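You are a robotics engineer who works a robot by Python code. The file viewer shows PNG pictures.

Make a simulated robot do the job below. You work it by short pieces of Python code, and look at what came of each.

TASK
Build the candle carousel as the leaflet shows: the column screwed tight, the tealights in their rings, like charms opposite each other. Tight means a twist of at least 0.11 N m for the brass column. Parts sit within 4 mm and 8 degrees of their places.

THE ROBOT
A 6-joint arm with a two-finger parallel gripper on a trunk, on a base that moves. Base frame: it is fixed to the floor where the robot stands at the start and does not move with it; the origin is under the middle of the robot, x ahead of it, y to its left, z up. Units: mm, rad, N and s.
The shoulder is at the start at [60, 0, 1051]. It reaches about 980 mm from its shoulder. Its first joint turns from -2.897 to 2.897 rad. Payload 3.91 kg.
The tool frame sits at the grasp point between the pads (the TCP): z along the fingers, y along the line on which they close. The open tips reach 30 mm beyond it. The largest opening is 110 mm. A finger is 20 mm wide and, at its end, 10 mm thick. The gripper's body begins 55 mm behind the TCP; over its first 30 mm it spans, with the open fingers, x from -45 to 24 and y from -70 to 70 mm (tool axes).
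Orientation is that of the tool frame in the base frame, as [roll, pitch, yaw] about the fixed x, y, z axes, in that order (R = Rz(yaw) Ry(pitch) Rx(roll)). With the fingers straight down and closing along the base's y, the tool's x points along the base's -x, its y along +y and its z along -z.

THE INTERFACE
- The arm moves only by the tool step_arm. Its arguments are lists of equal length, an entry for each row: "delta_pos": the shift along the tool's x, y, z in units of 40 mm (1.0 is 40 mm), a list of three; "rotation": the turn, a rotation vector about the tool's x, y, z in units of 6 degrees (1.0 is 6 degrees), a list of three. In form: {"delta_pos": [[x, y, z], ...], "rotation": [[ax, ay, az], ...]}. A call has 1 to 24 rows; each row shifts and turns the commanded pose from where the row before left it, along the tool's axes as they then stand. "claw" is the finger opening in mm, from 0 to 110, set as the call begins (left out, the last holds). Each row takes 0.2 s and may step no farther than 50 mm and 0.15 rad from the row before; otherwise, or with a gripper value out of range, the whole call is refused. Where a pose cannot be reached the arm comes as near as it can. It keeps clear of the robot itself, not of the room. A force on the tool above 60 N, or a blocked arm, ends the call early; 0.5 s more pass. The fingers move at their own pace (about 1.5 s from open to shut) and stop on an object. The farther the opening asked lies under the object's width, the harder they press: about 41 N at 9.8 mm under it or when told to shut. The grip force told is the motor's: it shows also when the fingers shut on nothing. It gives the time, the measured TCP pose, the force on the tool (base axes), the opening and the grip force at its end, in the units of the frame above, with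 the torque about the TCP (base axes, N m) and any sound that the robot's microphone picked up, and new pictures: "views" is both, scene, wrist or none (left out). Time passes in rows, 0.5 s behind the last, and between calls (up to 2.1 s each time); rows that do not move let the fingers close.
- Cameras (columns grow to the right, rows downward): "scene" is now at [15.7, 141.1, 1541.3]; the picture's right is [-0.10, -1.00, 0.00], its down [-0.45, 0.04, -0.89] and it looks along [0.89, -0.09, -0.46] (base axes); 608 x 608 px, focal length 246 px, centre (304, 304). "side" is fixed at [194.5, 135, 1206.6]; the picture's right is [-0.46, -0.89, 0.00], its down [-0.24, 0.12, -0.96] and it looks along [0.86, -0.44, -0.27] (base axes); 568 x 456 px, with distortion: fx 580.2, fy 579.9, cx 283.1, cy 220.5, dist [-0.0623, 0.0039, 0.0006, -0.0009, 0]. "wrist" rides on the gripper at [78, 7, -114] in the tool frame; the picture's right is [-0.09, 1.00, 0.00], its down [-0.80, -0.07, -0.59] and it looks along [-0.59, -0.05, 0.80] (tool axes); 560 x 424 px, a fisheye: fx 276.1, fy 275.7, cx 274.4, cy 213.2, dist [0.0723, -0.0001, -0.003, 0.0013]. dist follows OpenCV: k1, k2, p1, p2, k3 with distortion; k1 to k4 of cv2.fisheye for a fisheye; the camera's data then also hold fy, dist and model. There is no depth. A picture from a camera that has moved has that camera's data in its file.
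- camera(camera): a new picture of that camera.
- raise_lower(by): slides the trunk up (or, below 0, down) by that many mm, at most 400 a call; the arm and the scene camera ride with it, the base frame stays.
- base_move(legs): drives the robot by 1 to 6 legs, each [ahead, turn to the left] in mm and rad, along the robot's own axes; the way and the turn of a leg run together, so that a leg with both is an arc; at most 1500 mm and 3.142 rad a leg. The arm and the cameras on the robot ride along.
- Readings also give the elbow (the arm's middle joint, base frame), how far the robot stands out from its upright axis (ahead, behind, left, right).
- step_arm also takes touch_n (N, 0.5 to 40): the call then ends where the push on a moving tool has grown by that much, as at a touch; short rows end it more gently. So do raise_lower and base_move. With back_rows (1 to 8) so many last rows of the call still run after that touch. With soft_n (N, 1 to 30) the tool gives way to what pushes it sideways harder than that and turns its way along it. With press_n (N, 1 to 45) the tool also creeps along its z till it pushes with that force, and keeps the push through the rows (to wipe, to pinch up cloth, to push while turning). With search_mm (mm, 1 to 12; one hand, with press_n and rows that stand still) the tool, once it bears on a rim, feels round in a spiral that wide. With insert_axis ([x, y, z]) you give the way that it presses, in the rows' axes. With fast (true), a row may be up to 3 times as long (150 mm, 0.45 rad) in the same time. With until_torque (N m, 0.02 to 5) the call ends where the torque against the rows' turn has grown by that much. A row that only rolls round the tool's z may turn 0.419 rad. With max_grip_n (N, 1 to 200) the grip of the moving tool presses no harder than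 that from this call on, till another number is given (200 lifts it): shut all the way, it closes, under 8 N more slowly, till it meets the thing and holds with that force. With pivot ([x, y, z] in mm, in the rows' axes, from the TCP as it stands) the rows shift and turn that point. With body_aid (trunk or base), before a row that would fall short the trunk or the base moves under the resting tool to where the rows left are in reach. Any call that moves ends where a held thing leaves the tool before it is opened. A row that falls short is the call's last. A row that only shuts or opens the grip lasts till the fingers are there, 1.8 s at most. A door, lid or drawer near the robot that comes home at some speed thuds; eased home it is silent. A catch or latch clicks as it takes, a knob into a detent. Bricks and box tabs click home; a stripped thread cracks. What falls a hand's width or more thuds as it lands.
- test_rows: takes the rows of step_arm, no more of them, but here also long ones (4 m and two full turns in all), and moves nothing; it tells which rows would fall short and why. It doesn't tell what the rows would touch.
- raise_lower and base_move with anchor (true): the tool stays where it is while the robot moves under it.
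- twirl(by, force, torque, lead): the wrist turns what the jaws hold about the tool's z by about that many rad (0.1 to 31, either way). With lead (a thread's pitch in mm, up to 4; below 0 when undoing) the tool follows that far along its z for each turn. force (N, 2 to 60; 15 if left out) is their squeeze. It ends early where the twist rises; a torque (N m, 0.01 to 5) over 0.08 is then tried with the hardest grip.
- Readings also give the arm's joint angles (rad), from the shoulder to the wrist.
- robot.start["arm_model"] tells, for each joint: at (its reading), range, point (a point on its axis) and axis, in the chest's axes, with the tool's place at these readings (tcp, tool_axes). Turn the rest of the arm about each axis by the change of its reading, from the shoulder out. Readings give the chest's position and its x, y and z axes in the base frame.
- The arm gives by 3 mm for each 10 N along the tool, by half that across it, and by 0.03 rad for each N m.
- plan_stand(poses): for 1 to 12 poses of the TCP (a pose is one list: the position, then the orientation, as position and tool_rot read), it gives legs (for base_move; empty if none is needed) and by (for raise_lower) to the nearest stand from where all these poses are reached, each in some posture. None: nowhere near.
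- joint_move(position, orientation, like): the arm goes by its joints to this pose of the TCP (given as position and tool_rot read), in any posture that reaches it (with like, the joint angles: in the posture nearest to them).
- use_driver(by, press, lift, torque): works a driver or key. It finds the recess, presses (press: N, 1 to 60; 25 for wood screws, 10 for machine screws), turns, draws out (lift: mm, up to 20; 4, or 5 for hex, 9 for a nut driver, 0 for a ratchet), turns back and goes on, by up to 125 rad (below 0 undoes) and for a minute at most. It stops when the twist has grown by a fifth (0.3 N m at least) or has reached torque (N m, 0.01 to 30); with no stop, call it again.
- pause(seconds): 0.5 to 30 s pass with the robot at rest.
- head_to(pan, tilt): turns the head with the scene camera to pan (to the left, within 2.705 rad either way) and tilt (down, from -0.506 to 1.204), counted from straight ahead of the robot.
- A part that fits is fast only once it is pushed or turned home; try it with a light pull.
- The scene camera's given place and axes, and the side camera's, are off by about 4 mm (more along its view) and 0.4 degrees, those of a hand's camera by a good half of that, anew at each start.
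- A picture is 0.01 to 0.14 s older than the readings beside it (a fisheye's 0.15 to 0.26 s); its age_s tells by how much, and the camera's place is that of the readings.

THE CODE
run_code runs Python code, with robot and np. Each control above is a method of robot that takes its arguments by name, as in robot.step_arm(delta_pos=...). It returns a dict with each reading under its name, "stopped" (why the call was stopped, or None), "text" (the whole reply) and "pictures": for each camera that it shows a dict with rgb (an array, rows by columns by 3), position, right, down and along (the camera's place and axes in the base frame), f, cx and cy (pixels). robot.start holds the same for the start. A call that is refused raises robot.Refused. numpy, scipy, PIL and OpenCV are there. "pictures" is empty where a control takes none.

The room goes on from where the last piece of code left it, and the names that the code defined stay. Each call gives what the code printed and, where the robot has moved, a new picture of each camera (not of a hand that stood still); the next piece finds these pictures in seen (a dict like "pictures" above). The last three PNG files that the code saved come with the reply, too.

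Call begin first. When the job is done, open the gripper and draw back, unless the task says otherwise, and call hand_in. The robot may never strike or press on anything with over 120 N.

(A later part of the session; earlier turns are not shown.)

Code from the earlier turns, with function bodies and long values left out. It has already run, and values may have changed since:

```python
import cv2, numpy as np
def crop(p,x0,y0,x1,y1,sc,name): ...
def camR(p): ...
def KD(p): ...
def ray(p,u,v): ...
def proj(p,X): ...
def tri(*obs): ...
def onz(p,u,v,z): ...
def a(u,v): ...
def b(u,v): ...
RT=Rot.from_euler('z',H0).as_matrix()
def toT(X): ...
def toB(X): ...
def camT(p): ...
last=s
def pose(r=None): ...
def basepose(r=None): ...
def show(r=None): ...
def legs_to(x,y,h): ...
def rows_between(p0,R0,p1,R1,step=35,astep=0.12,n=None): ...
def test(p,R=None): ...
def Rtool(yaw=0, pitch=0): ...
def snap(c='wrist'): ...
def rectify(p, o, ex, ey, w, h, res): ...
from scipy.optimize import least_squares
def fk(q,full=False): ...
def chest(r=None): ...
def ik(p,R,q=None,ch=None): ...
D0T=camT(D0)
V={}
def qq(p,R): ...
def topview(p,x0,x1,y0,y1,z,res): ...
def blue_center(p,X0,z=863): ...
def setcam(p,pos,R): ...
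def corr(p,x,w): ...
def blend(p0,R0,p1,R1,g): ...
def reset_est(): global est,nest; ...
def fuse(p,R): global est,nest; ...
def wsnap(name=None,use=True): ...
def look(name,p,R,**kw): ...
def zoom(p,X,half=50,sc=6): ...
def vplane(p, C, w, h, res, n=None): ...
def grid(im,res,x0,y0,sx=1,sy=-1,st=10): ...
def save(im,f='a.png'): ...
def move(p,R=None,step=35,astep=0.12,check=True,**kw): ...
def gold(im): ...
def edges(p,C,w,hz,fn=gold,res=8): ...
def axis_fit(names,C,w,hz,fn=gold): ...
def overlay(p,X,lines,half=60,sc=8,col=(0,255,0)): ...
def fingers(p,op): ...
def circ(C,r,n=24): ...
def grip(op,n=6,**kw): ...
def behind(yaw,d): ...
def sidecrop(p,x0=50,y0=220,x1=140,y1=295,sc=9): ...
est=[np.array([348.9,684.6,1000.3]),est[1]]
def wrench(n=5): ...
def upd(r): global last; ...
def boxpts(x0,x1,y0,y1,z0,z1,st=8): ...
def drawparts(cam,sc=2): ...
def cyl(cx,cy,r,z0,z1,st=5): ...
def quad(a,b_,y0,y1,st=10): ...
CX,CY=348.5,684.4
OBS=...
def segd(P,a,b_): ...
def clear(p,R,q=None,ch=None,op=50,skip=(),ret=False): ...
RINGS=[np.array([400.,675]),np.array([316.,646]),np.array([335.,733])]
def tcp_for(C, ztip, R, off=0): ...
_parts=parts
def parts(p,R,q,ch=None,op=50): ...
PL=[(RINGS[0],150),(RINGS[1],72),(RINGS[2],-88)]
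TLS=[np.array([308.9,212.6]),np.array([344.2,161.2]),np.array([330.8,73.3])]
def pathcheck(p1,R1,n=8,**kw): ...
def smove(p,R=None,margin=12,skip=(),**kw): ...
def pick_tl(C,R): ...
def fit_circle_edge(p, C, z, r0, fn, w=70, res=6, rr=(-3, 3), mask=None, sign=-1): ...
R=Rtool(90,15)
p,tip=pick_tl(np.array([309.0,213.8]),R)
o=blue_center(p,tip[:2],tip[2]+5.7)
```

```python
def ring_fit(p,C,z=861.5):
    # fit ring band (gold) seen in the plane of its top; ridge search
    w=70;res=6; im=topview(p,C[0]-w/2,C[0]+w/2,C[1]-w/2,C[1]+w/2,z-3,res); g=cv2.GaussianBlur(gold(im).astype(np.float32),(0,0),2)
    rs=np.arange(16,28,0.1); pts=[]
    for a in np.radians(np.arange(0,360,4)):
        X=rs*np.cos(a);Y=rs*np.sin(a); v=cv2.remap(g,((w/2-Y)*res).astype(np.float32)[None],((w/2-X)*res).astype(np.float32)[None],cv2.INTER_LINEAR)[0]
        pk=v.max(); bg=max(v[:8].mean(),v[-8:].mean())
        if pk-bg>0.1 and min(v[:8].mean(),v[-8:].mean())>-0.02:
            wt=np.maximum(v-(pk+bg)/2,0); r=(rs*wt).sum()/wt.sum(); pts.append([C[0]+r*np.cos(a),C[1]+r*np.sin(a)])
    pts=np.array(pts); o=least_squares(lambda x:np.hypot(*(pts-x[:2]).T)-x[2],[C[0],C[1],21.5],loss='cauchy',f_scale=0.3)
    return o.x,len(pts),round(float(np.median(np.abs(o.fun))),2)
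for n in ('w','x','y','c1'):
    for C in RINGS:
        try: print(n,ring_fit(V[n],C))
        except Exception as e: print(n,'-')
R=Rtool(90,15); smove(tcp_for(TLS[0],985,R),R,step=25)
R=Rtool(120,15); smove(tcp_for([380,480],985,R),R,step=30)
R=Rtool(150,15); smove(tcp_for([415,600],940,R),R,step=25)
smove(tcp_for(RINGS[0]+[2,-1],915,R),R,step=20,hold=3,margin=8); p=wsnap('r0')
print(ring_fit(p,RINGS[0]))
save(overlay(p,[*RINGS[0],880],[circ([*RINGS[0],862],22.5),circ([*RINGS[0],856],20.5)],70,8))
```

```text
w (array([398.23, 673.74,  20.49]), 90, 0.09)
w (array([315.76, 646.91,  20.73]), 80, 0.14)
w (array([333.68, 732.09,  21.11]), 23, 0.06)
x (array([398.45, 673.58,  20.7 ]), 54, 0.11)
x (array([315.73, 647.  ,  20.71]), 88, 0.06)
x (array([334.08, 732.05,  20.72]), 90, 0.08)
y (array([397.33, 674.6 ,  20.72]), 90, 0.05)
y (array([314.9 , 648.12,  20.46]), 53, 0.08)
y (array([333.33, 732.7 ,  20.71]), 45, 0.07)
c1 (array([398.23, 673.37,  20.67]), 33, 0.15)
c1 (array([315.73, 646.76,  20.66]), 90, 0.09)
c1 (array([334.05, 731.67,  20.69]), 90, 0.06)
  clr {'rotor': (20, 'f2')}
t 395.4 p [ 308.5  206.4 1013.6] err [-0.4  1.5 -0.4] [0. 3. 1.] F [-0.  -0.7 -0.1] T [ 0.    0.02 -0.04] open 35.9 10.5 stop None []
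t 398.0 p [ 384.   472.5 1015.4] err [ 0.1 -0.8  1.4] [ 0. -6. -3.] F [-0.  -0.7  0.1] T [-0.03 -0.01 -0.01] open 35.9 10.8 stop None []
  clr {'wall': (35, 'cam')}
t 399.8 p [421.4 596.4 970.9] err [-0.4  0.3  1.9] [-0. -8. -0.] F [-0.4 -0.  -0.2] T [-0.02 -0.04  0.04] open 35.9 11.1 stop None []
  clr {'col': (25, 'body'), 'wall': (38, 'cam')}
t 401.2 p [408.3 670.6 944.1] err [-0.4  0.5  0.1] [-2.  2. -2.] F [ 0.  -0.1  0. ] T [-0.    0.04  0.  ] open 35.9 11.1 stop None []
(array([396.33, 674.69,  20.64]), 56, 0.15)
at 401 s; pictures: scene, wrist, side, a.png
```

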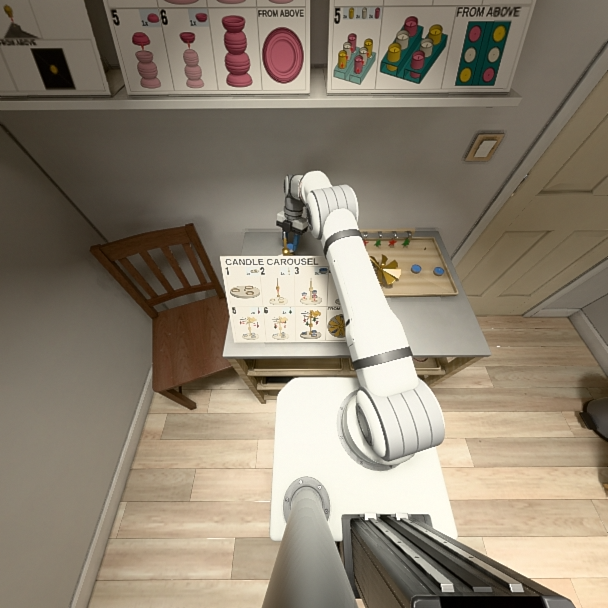

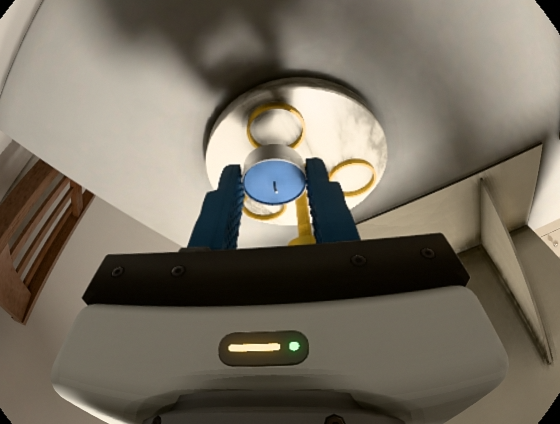

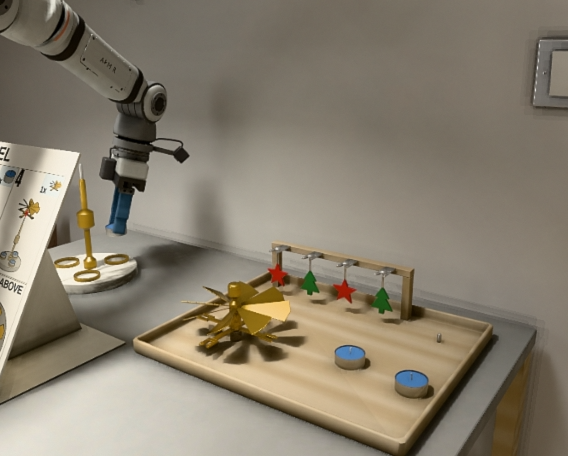

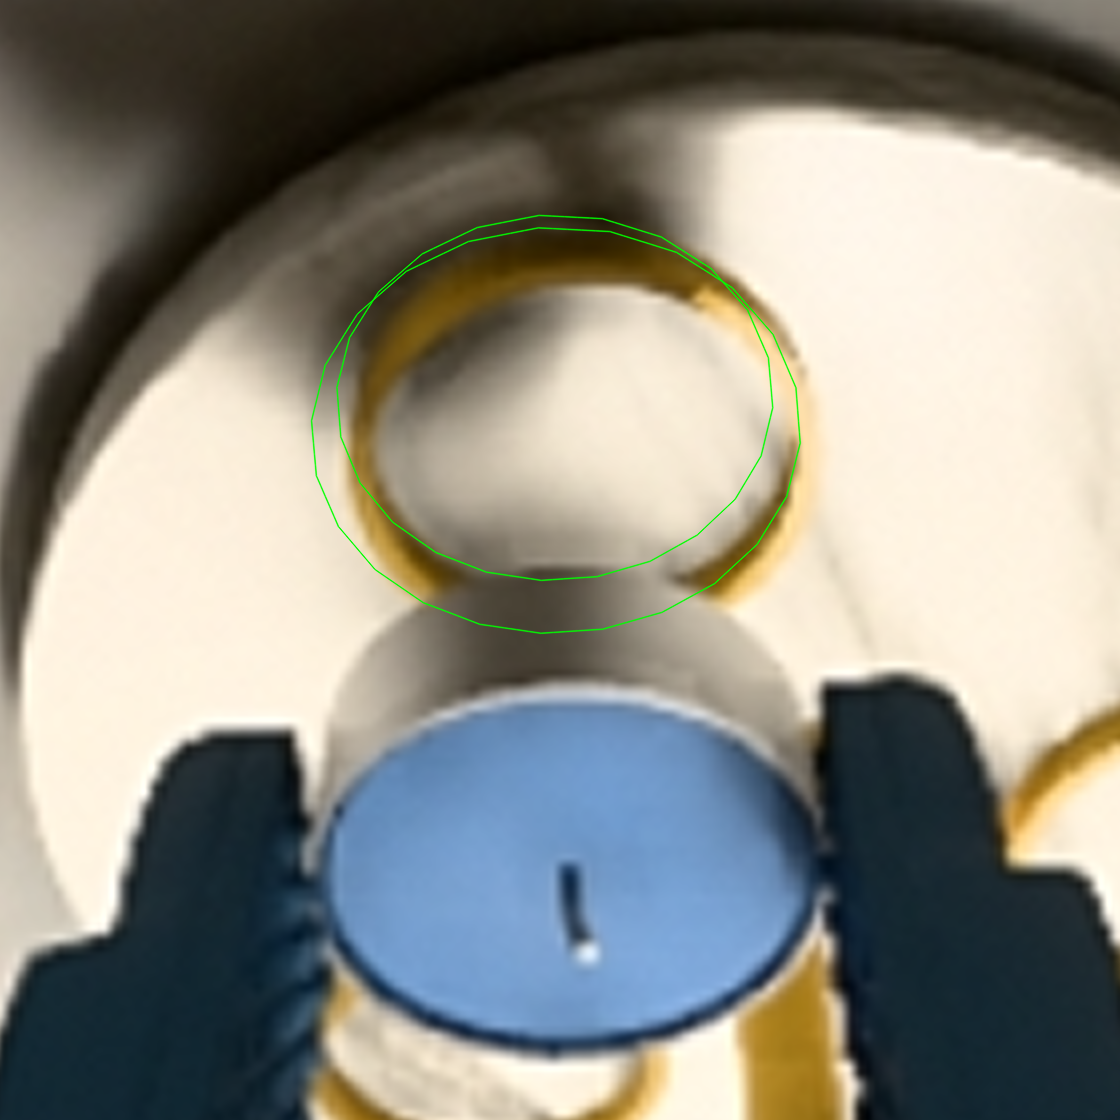

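```python
def ring_tri(names,C,z=861.5):
    ob=[]
    for n in names:
        x,k,res=ring_fit(V[n],C,z)
        if k>=30: ob.append((V[n],*proj(V[n],[x[0],x[1],z-3])[0]))
    return tri(*ob)
for C in RINGS: print(ring_tri(['w','x','y','c1','r0','o','p'],C),ring_tri(['w','x','y','c1','r0'],C))
R=Rtool(150,15)
C0=np.array([397.8,673.9])
smove(tcp_for(C0,885,R),R,step=10,hold=3,margin=5); p=wsnap('r0b')
tp,Rt=p['tp']; tip=tp+Rt[:,2]*30; print(tip)
print(ring_fit(p,C0,863.5))
save(overlay(p,tip,[circ([*C0,863],19.7),circ([*C0,857],21.7),circ(tip+[0,0,7],18.8),circ(tip+[0,0,-7],18.8)],60,8))
save(sidecrop(snap('side'),50,190,160,300,9),'b.png')
```

```text
(array([397.6 , 673.9 , 860.99]), array([0.44, 0.26, 0.72, 0.49, 0.16, 0.25, 0.6 ])) (array([397.47, 673.91, 860.65]), array([0.46, 0.3 , 0.58, 0.43, 0.07]))
(array([315.59, 647.53, 860.79]), array([0.38, 0.24, 0.57, 0.5 , 0.35, 0.2 , 0.38])) (array([315.57, 647.58, 860.89]), array([0.41, 0.28, 0.5 , 0.53, 0.33]))
(array([333.67, 731.61, 861.42]), array([0.08, 0.12, 0.32, 0.43, 0.09, 0.13])) (array([333.64, 731.62, 861.44]), array([0.09, 0.09, 0.31, 0.44]))
  clr {'col': (22, 'body')}
t 402.7 p [406.3 669.5 913.3] err [ 1.8 -0.5 -0.7] [-2.  2. -2.] F [0.1 0.7 0.4] T [-0.   -0.02  0.  ] open 35.9 10.9 stop None []
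[398.42 673.43 884.81]
(array([397.48, 673.68,  20.38]), 54, 0.25)
at 403 s; pictures: scene, wrist, side, a.png, b.png
```

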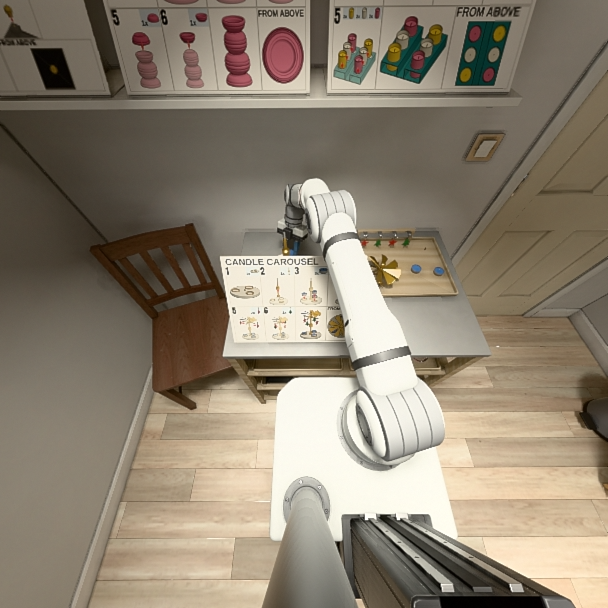

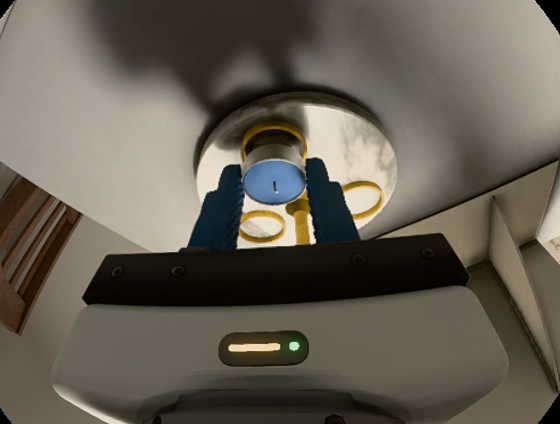

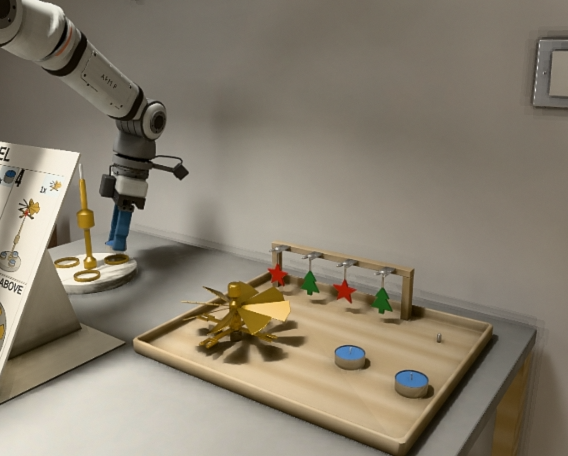

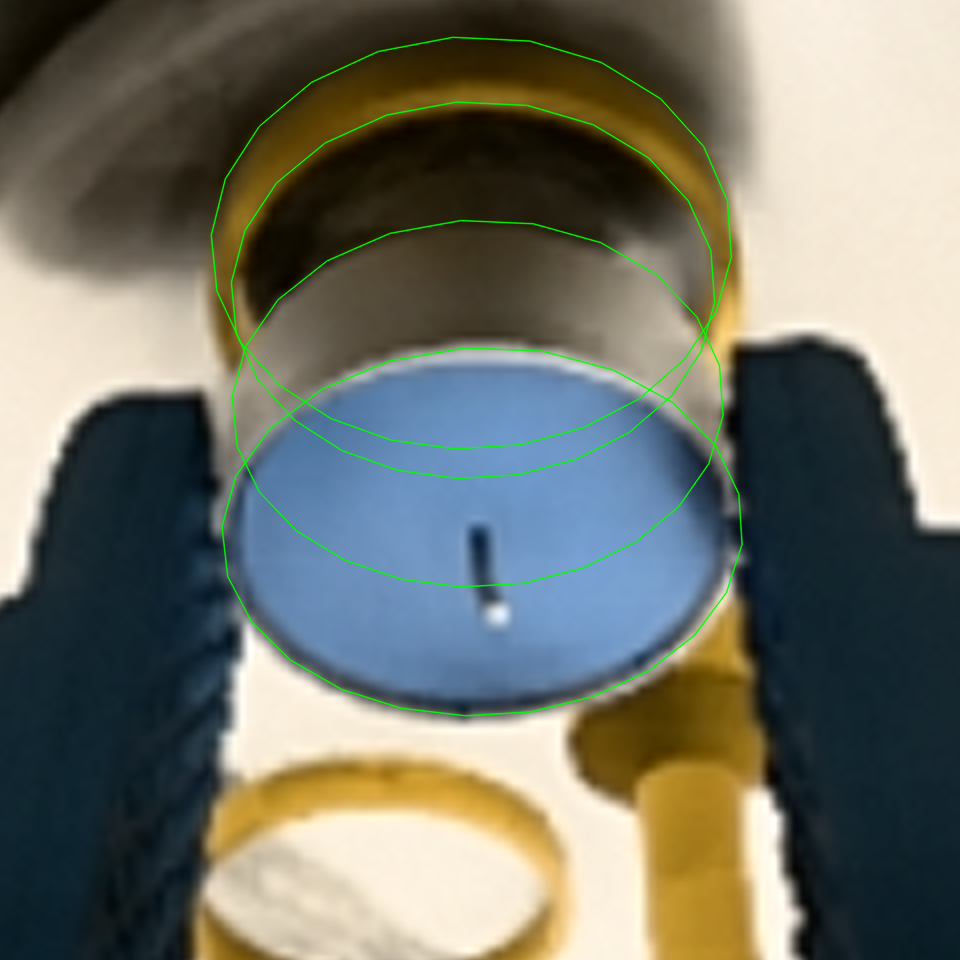

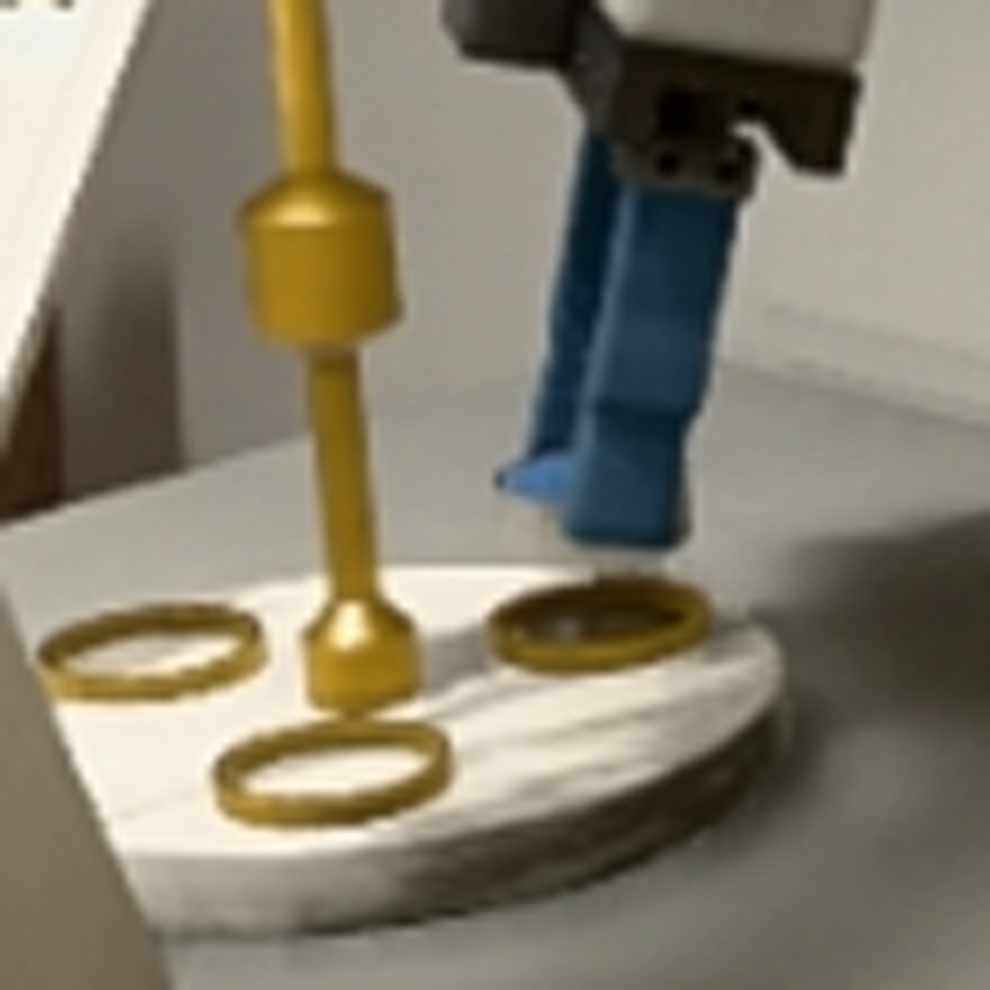

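```python
RINGS=[np.array([397.5,673.7]),np.array([315.6,647.5]),np.array([333.7,731.6])]
def lower_tl(C,R):
    move(tcp_for(C,874,R),R,step=6,hold=2)
    r=move(tcp_for(C,865,R),R,step=1.0,touch_n=2.5,hold=0)
    upd(robot.pause(seconds=0.5)); p=wsnap('low',use=False); tp,Rt=p['tp']; tip=tp+Rt[:,2]*30; print('tip',tip,np.array(last['mean force'])@RT)
    save(overlay(p,tip,[circ([*C,863.5],19.7),circ(tip+[0,0,7],18.8)],60,8))
    save(sidecrop(snap('side'),50,190,160,300,9),'b.png')
lower_tl(RINGS[0],R)
```

```text
t 403.6 p [404.9 670.6 903.9] err [0.7 0.7 0.9] [-2.  2. -2.] F [ 0.7  0.3 -0.4] T [-0.01 -0.04 -0.01] open 35.9 11.1 stop None []
t 405.8 p [405.1 671.  894.6] err [0.8 1.2 0.6] [-2.  2. -2.] F [-0.5 -1.2  1.6] T [-0.04 -0.01  0.03] open 35.9 10.6 stop None []
tip [398.39 674.34 865.96] [ 0.58 -0.15  2.08]
at 406 s; pictures: scene, wrist, side, a.png, b.png
```

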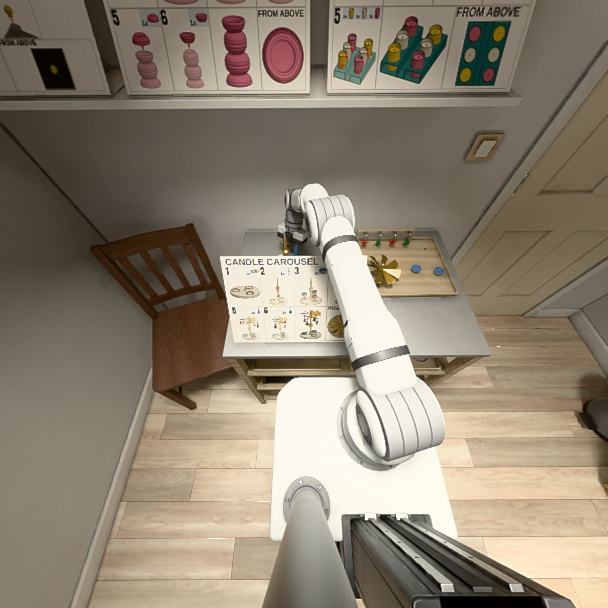

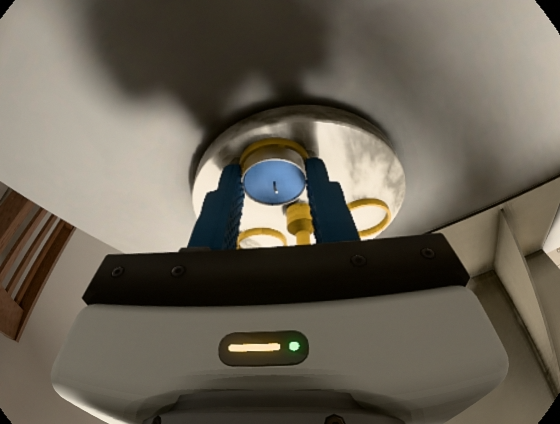

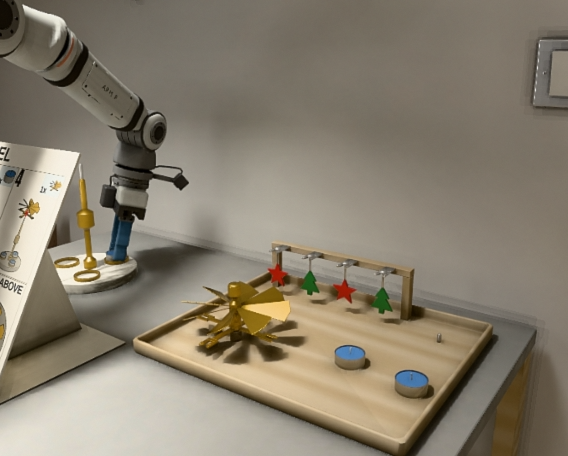

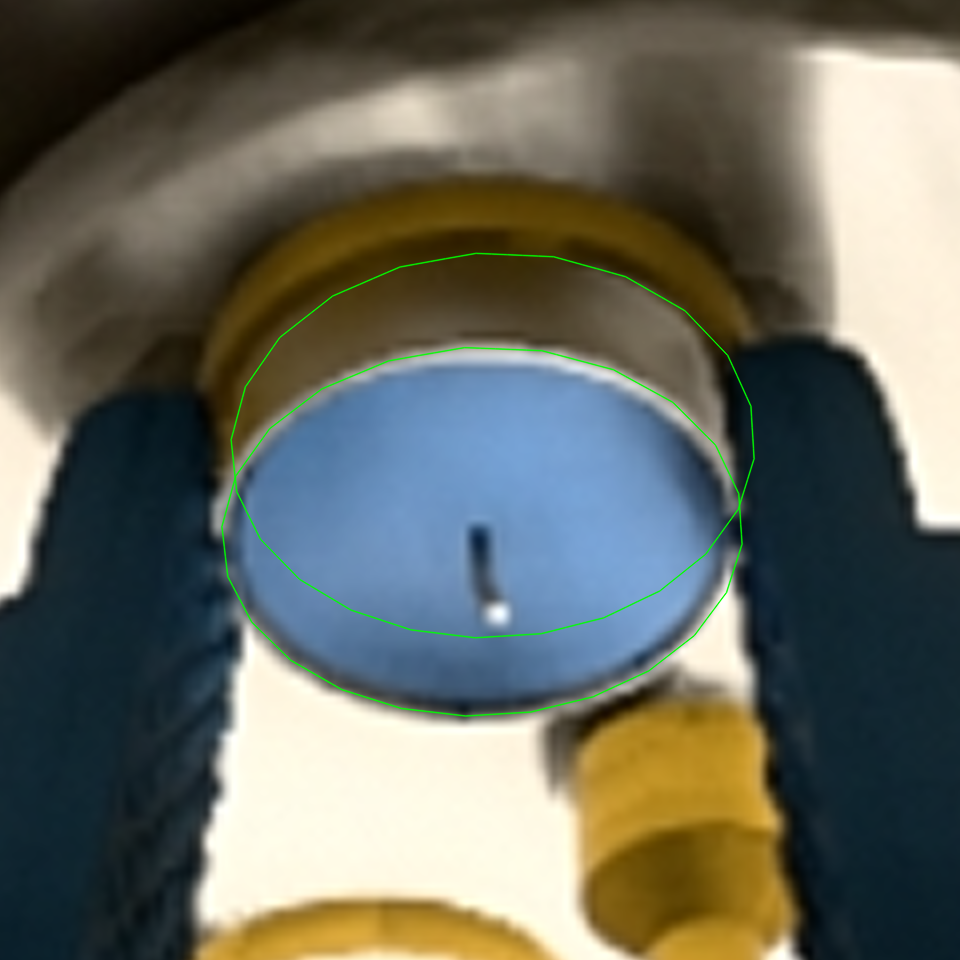

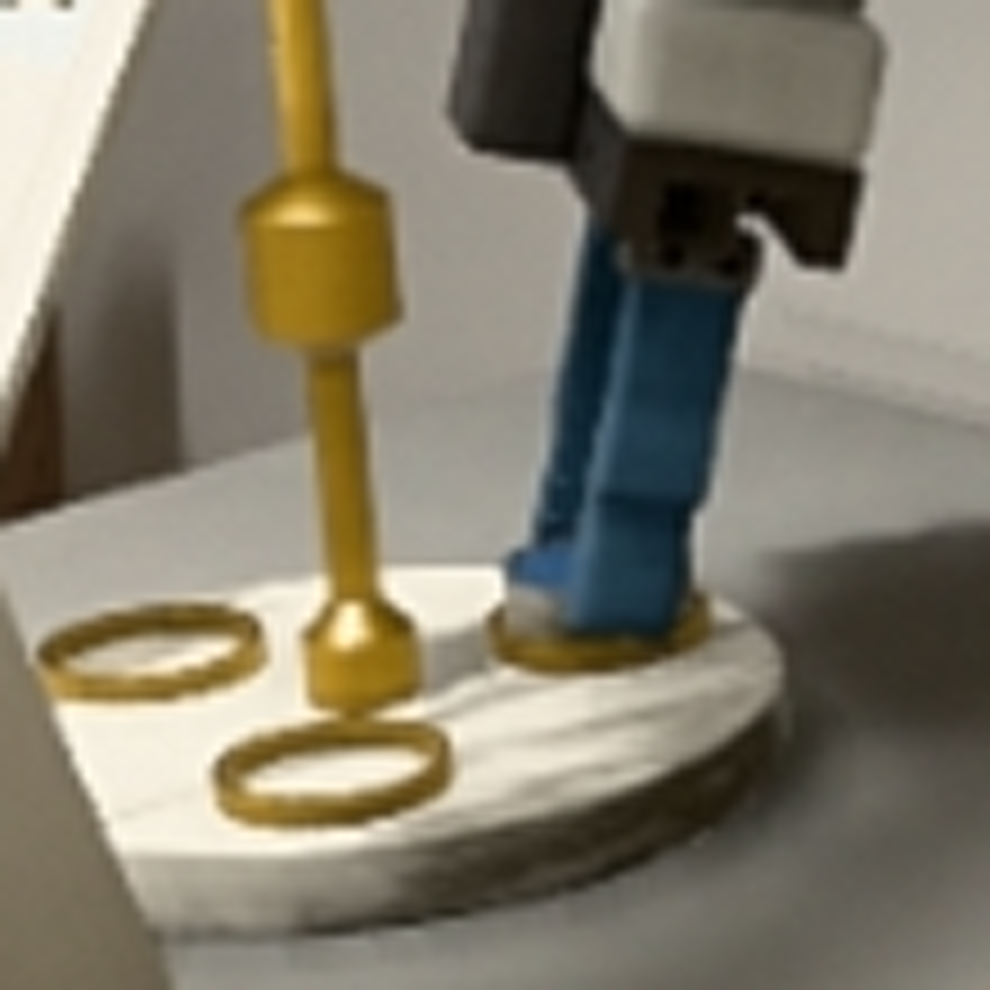

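```python
def release_tl(C,R):
    move(tcp_for(C,866.3,R),R,hold=0,fz=False,quiet=True)
    grip(48,4)
    out=R[:2,0]/np.linalg.norm(R[:2,0])
    move(tcp_for(C+out*3,885,R),R,step=7,quiet=True)
    smove(tcp_for(C+out*10,915,R),R,step=15,hold=3,margin=8); p=wsnap('rel')
    print(blue_center(p,C,871.3))
    save(overlay(p,[*C,865],[circ([*C,863.5],21.7),circ([*C,872],18.8)],50,8))
    save(sidecrop(snap('side'),50,190,160,300,7),'b.png')
release_tl(RINGS[0],R)
smove(tcp_for([420,590],950,R),R,step=25)
R=Rtool(110,15); smove(tcp_for([380,470],990,R),R,step=30)
R=Rtool(60,15); smove(tcp_for(TLS[1],975,R),R,step=30,claw=52)
smove(tcp_for(TLS[1]+[0,1],900,R),R,step=20,hold=3); p=wsnap('t2')
o=blue_center(p,TLS[1],858.7); print(o)
save(overlay(p,[*o[0][:2],870],fingers(p,52)+[circ([*o[0][:2],859.5],18.8)],80,5),'c.png')
```

```text
grip 48.2 0.0 F [ 0.2 -0.8 -0.4] T [-0.01 -0.    0.  ] None [403.4 671.  894.8]
  clr {'col': (26, 'body')}
t 410.3 p [413.2 664.5 943.3] err [ 0.3 -0.3 -0.7] [-3.  1. -2.] F [-1.  -0.6 -0.3] T [-0.03 -0.04 -0.02] open 48.2 0.0 stop None []
(array([397.93, 673.97, 871.3 ]), np.float64(17.381436005083934), np.float64(0.1740863231238778))
  clr {'col': (38, 'body'), 'wall': (31, 'cam')}
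t 411.7 p [426.8 586.6 979.9] err [0.1 0.4 0.9] [-1. -0. -2.] F [0.  1.2 0.2] T [-0.    0.04  0.03] open 48.2 0.0 stop None []
t 413.4 p [ 383.1  461.6 1018. ] err [ 0.4 -1.1 -1. ] [ 4. -5.  1.] F [ 0.3  0.2 -0.8] T [-0.03 -0.02 -0.01] open 48.2 0.1 stop None []
t 416.1 p [ 342.   156.3 1001.6] err [ 1.7  1.8 -2.4] [6. 2. 1.] F [0.2 0.4 0.3] T [-0.01 -0.04  0.  ] open 52.1 0.1 stop None []
t 417.5 p [340.9 155.8 927.8] err [ 0.6  0.4 -1.2] [ 7. -1.  4.] F [-0.2  0.5 -0.2] T [0. 0. 0.] open 52.1 0.0 stop None []
(array([344.25, 161.71, 858.7 ]), np.float64(17.7469281063068), np.float64(0.16852380727924968))
at 418 s; pictures: scene, wrist, side, a.png, b.png, c.png
```

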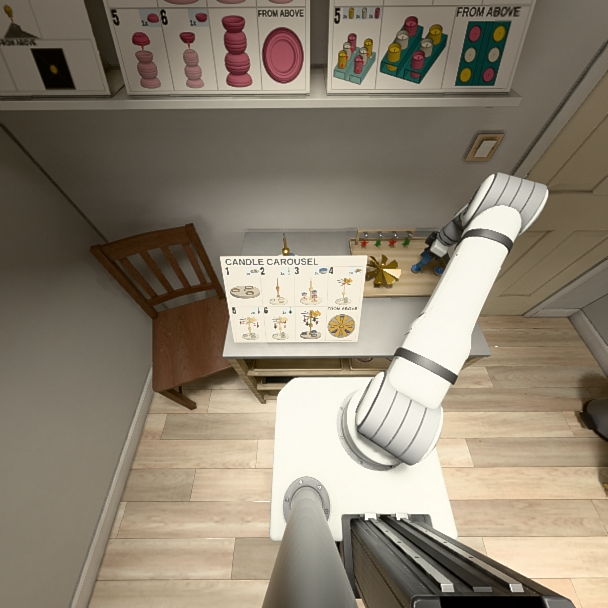

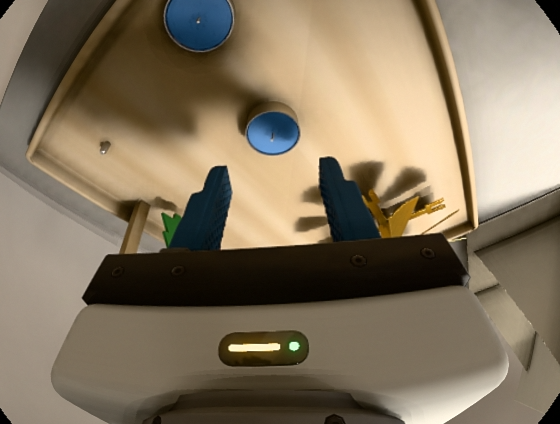

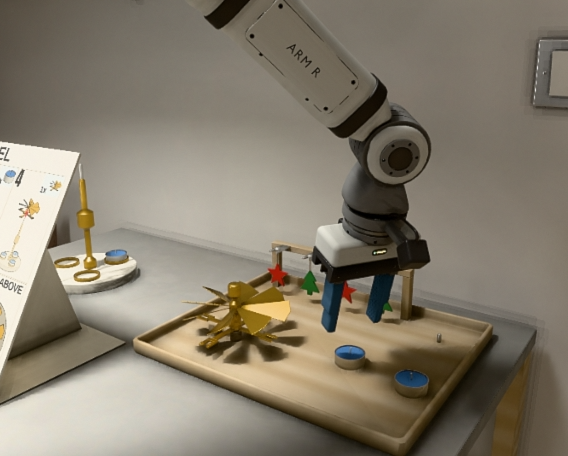

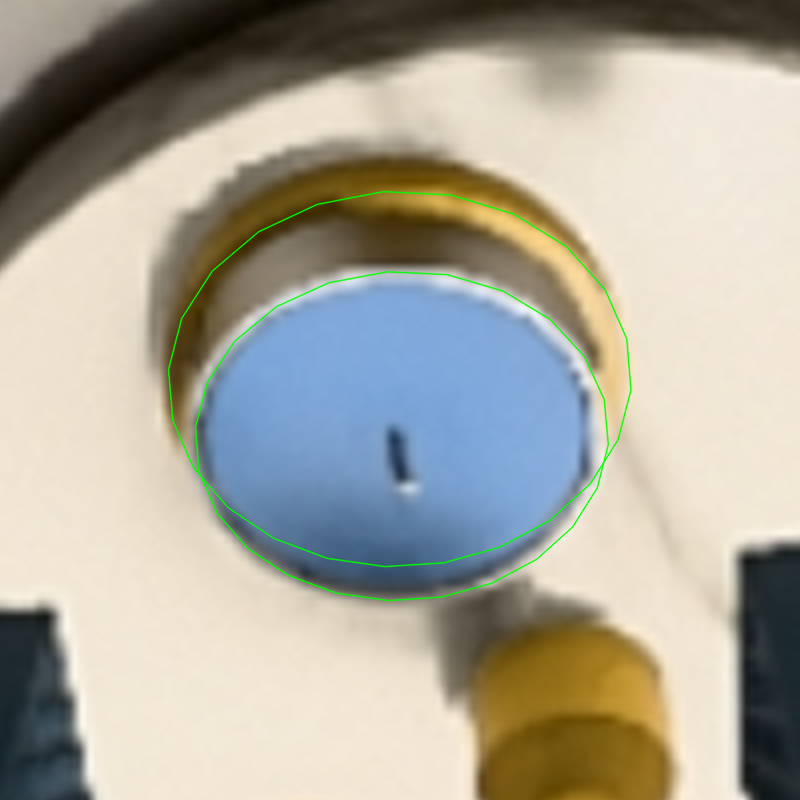

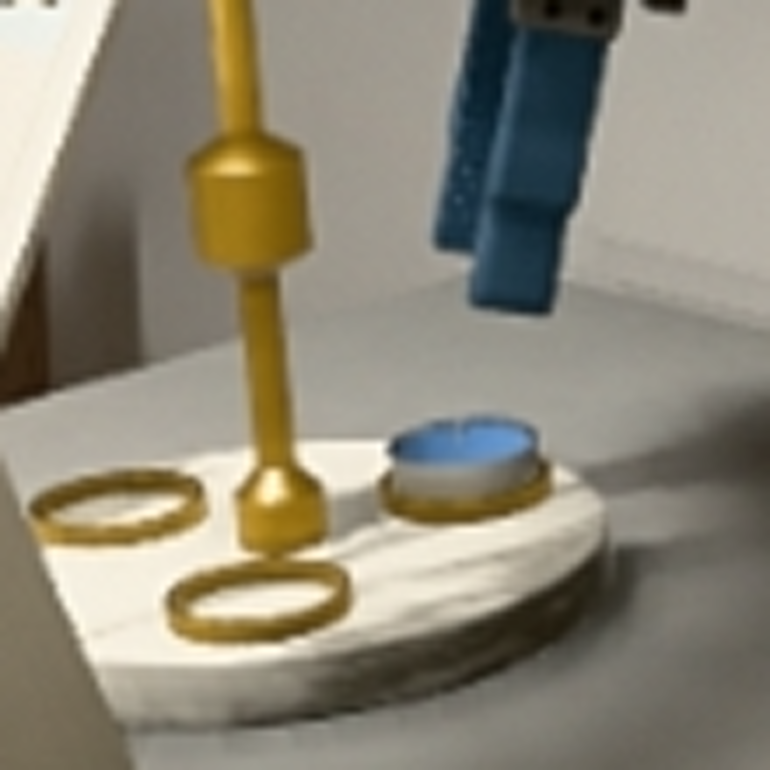

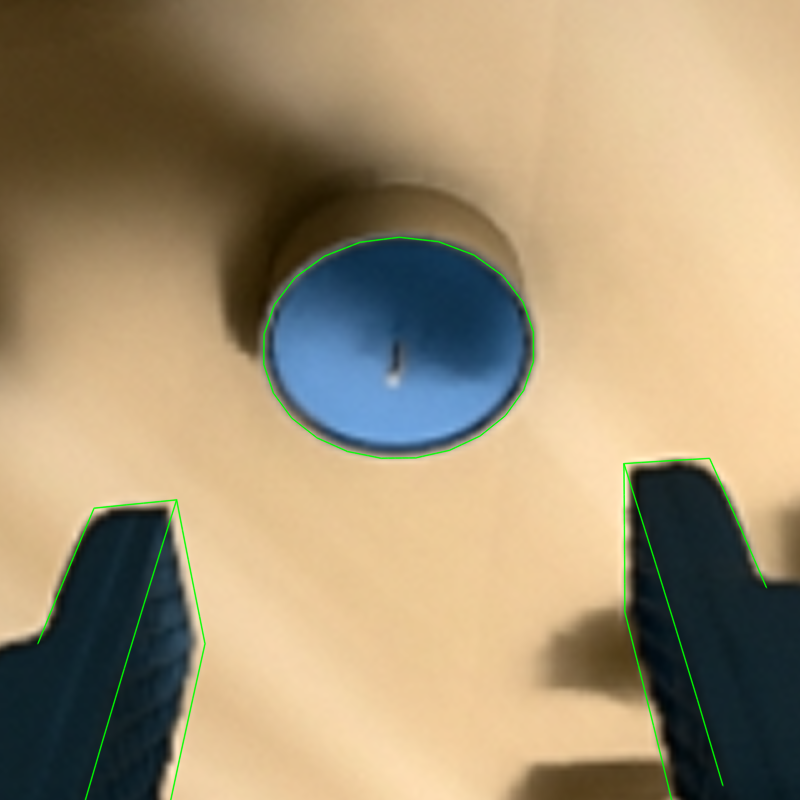

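```python
p,tip=pick_tl(np.array([344.3,161.7]),R)
save(overlay(p,tip,[circ(tip+[0,0,7],18.8),circ(tip+[0,0,-7],18.8)],50,7),'c.png')
smove(tcp_for(TLS[1],1000,R),R,step=30)
R=Rtool(0,10); smove(tcp_for([340,450],1060,R),R,step=30)
R=Rtool(-88,15); smove(tcp_for([325,745],1068,R),R,step=30,margin=15)
smove(tcp_for(RINGS[2]+[-2,8],960,R),R,step=20)
smove(tcp_for(RINGS[2]+[0,2],905,R),R,step=15,hold=3); p=wsnap('r2')
print(ring_fit(p,RINGS[2],863.8))
save(overlay(p,[*RINGS[2],880],[circ([*RINGS[2],863.5],19.7),circ([*RINGS[2],858],21.7)],70,7))
```

```text
t 420.0 p [340.7 155.3 881.2] err [ 0.3  0.3 -0.3] [ 7. -1.  4.] F [ 0.3  0.6 -0.2] T [ 0.02 -0.03  0.01] open 52.1 0.0 stop None []
grip 44.7 0.1 F [1.  0.7 0.2] T [0.03 0.01 0.05] None [342.  155.8 881.8]
grip 0.0 0.1 F [0.5 0.3 0.2] T [-0.02 -0.02  0.04] None [341.5 155.5 881.8]
t 426.2 p [340.6 155.1 910.1] err [0.2 0.1 1.1] [-1.  2.  3.] F [-0.1 -0.8  0.3] T [-0.02 -0.01  0.01] open 0.0 0.1 stop None []
t 427.6 p [ 342.2  153.8 1029.4] err [ 1.9 -0.6  0.4] [-1.  2.  3.] F [ 0.  -0.1  0.3] T [-0.01  0.03 -0.01] open 0.0 0.1 stop None []
t 430.4 p [ 336.9  448.6 1090.4] err [ 2.1 -1.4  0.9] [-1. -1. -2.] F [-0.4 -0.3 -0.3] T [0.03 0.01 0.04] open 0.0 0.0 stop None []
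  clr {'col': (27, 'f1')}
t 433.5 p [ 325.7  753.  1096.3] err [ 1.   0.3 -0.7] [ 2.  3. -4.] F [-0.1  0.   0.1] T [-0.01 -0.02 -0.01] open 0.0 0.0 stop None []
  clr {'col': (33, 'f1')}
t 435.4 p [333.  748.4 990.3] err [1.6 1.1 1.3] [ 2.  3. -2.] F [ 0.8 -1.  -0.7] T [-0.   -0.01  0.01] open 0.0 0.1 stop None []
  clr {'col': (23, 'body')}
t 436.8 p [333.4 741.1 934.9] err [-0.1 -0.3  0.9] [ 2.  3. -2.] F [ 0.4 -0.2  1.1] T [-0.01  0.02  0.04] open 0.0 0.1 stop None []
(array([333.17, 732.01,  20.57]), 79, 0.11)
at 437 s; pictures: scene, wrist, side, c.png, a.png
```

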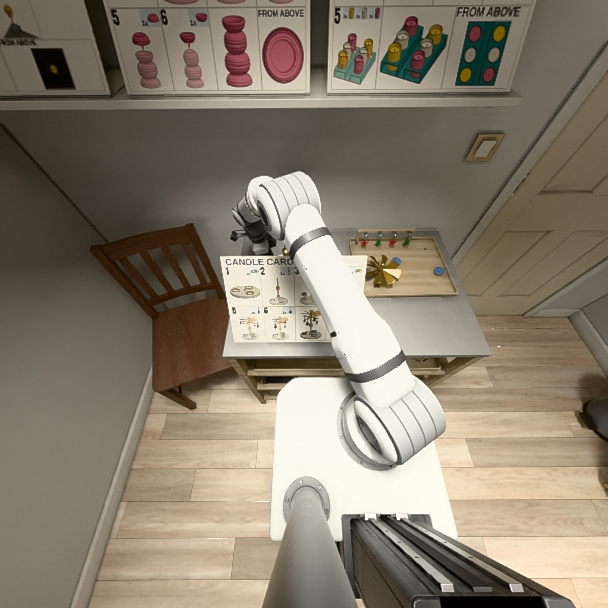

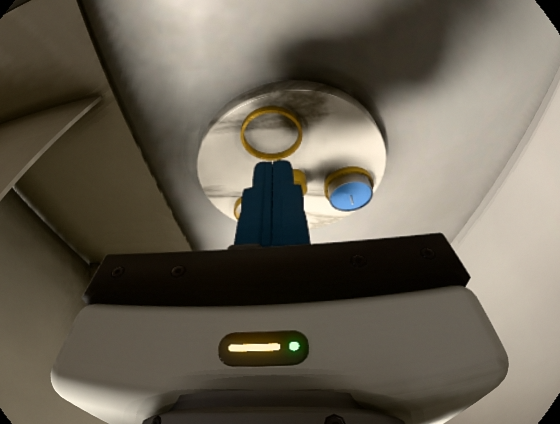

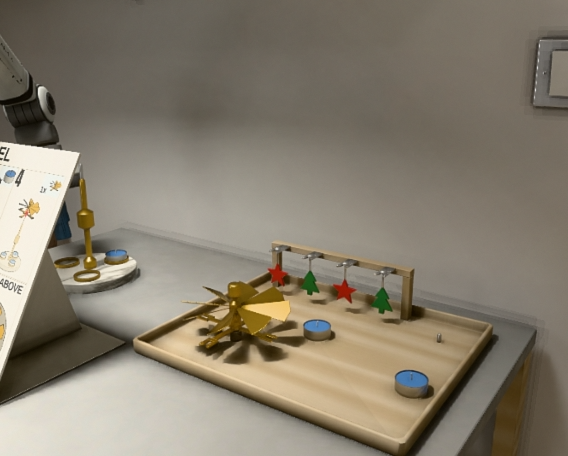

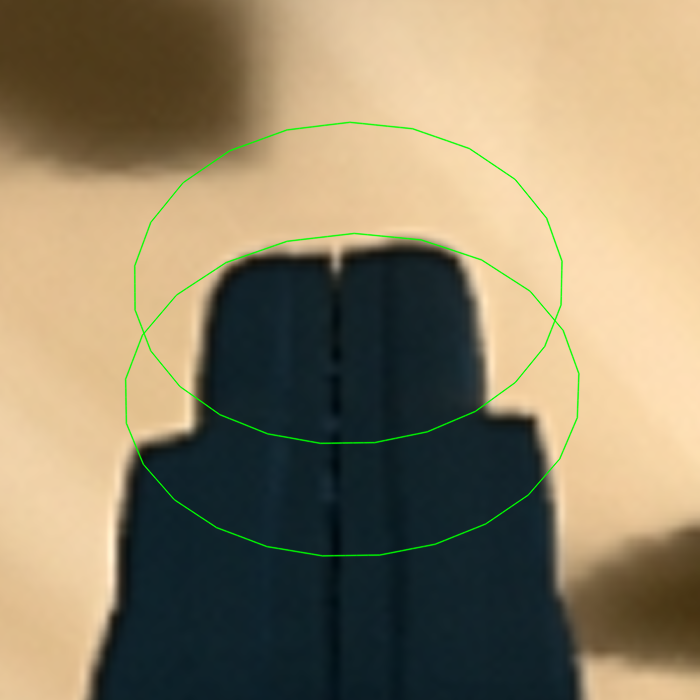

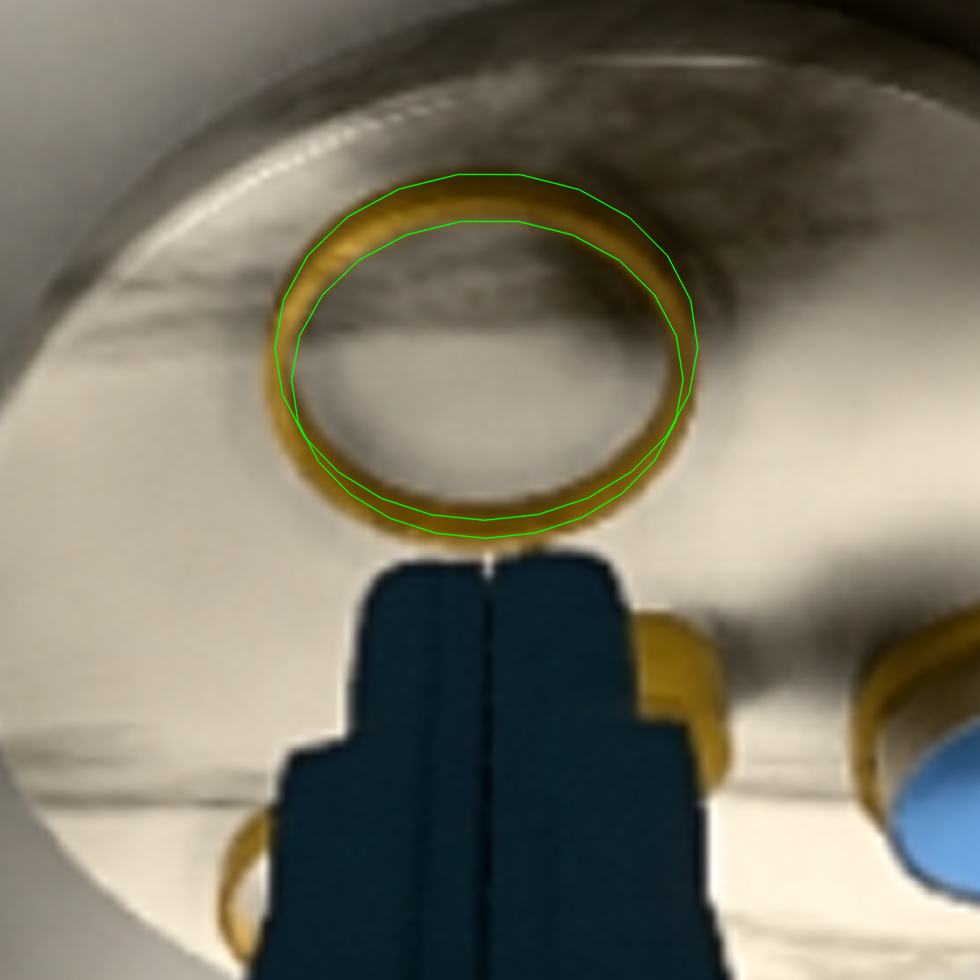

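```python
smove(tcp_for(RINGS[2]+[-2,12],960,R),R,step=20)
smove(tcp_for([322,748],1066,R),R,step=25)
R=Rtool(0,10); smove(tcp_for([340,450],1066,R),R,step=30)
C=onz(D0T,317,324,859); print(C)
R=Rtool(60,12); smove(tcp_for([375,235],990,R),R,step=30,claw=52,hold=3); p=wsnap('t2b')
m=(p['rgb'][...,2].astype(int)-p['rgb'][...,0]>45)&(p['rgb'][...,2]>120); n,lab,st,cen=cv2.connectedComponentsWithStats(m.astype(np.uint8))
for i in range(1,n):
    if st[i,4]>150: X=onz(p,*cen[i],858.7); print(cen[i],X,blue_center(p,X,858.7))
```

```text
clr {'col': (24, 'body')}
t 438.0 p [331.9 751.6 989.1] err [0.5 0.2 0.1] [ 2.  3. -2.] F [0.  0.8 0.4] T [-0.01  0.   -0.02] open 0.0 0.0 stop None []
t 439.6 p [ 320.   755.7 1095.2] err [-1.7 -0.1  0.2] [ 3.  3. -2.] F [-0.2 -1.1  0.5] T [0.   0.   0.04] open 0.0 0.1 stop None []
  clr {'col': (28, 'f1')}
t 442.8 p [ 334.7  450.6 1096.5] err [-0.1  0.6  1. ] [-5. -9.  0.] F [ 0.1 -0.6  0. ] T [-0.03 -0.01  0.  ] open 0.0 0.1 stop None []
[381.99 231.98 859.  ]
t 445.3 p [ 372.   228.9 1019.2] err [ 0.1 -0.7 -0.1] [ 4. -2. -4.] F [-0.3 -0.3  0.8] T [0.02 0.01 0.01] open 51.6 0.0 stop None []
[263.89  92.21] [384.42 234.34 858.7 ] (array([384.81, 234.83, 858.7 ]), np.float64(17.590042332445393), np.float64(0.12234069491738879))
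at 445 s; pictures: scene, wrist, side
```

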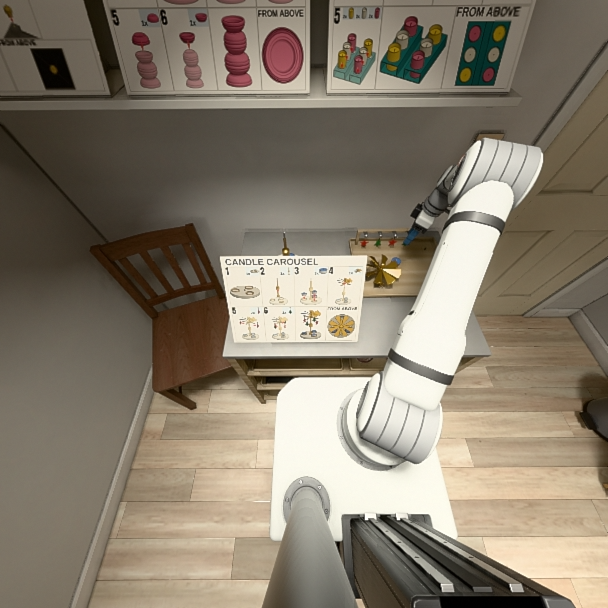

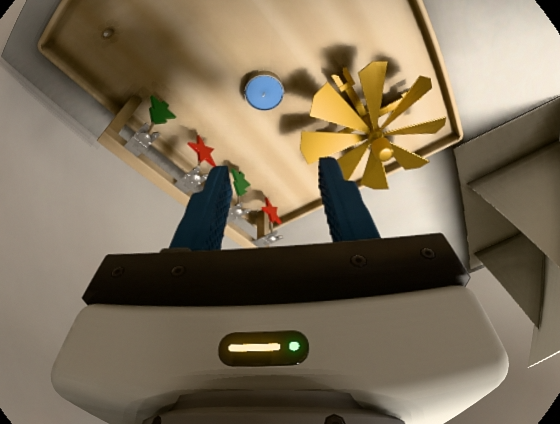

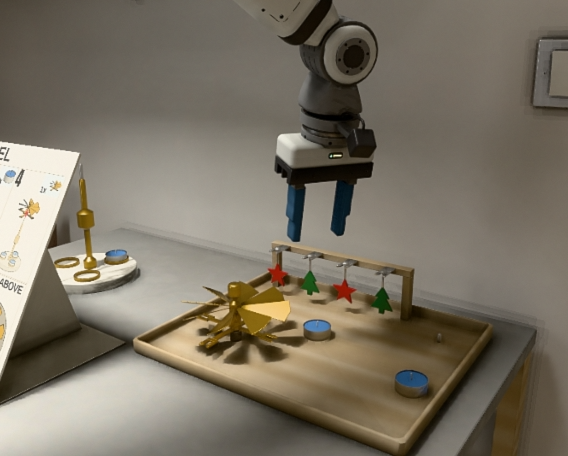

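```python
def approach_tl(C,R,name='tl'):
    smove(tcp_for(C,900,R),R,step=20,hold=3,margin=8,claw=50); p=wsnap(name)
    o=blue_center(p,C,858.7); print(o); return o[0][:2]
def pick_tl(C,R,ztip=851):
    out=R[:2,0]/np.linalg.norm(R[:2,0]); C=C-out*1.5
    smove(tcp_for(C,ztip,R),R,step=8,touch_n=5,margin=8)
    grip(42,3,max_grip_n=7); r=grip(35,6,max_grip_n=7)
    p=wsnap('held'); tp,Rt=p['tp']; tip=tp+Rt[:,2]*30+[*(out*1.5),0]
    save(overlay(p,tip,[circ([*tip[:2],859.5],18.8),circ([*tip[:2],845.5],18.8)],50,8),'c.png')
R=Rtool(110,12); C=np.array([384.8,234.8]); print(clear(tcp_for(C,851,R),R))
smove(tcp_for(C,960,R),R)
C=approach_tl(C,R); pick_tl(C,R)
```

```text
({'rack': (0, 'body'), 'rotor': (23, 'g1')}, [0.4, 1.22, 0.0, 1.01, 0.18, 1.06, -2.41], 0.0)
t 447.5 p [387.5 228.4 989.4] err [ 0.6 -0.5  0.1] [ 2. -1.  3.] F [0.8 0.3 0.3] T [-0.    0.04  0.  ] open 51.6 0.0 stop None []
  clr {'rack': (34, 'g2'), 'rotor': (18, 'f1')}
t 449.4 p [386.6 229.5 930.6] err [-0.3  0.6  1.3] [ 3. -7.  1.] F [-0.6  0.2  0.7] T [ 0.01 -0.    0.  ] open 51.2 0.0 stop None []
(array([383.69, 234.73, 858.7 ]), np.float64(17.684853965176867), np.float64(0.111849590076227))
Traceback (most recent call last):
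  File "code46", line 13, in <module>
    C=approach_tl(C,R); pick_tl(C,R)
                        ~~~~~~~^^^^^
  File "code46", line 7, in pick_tl
    smove(tcp_for(C,ztip,R),R,step=8,touch_n=5,margin=8)
    ~~~~~^^^^^^^^^^^^^^^^^^^^^^^^^^^^^^^^^^^^^^^^^^^^^^^
  File "code38", line 22, in smove
    if any(v[0]<margin for v in w.values()): raise RuntimeError('clearance %s'%w)
                                             ^^^^^^^^^^^^^^^^^^^^^^^^^^^^^^^^^^^^
RuntimeError: clearance {'rack': (1, 'body'), 'rotor': (17, 'f1')}
at 449 s; pictures: scene, wrist, side
```

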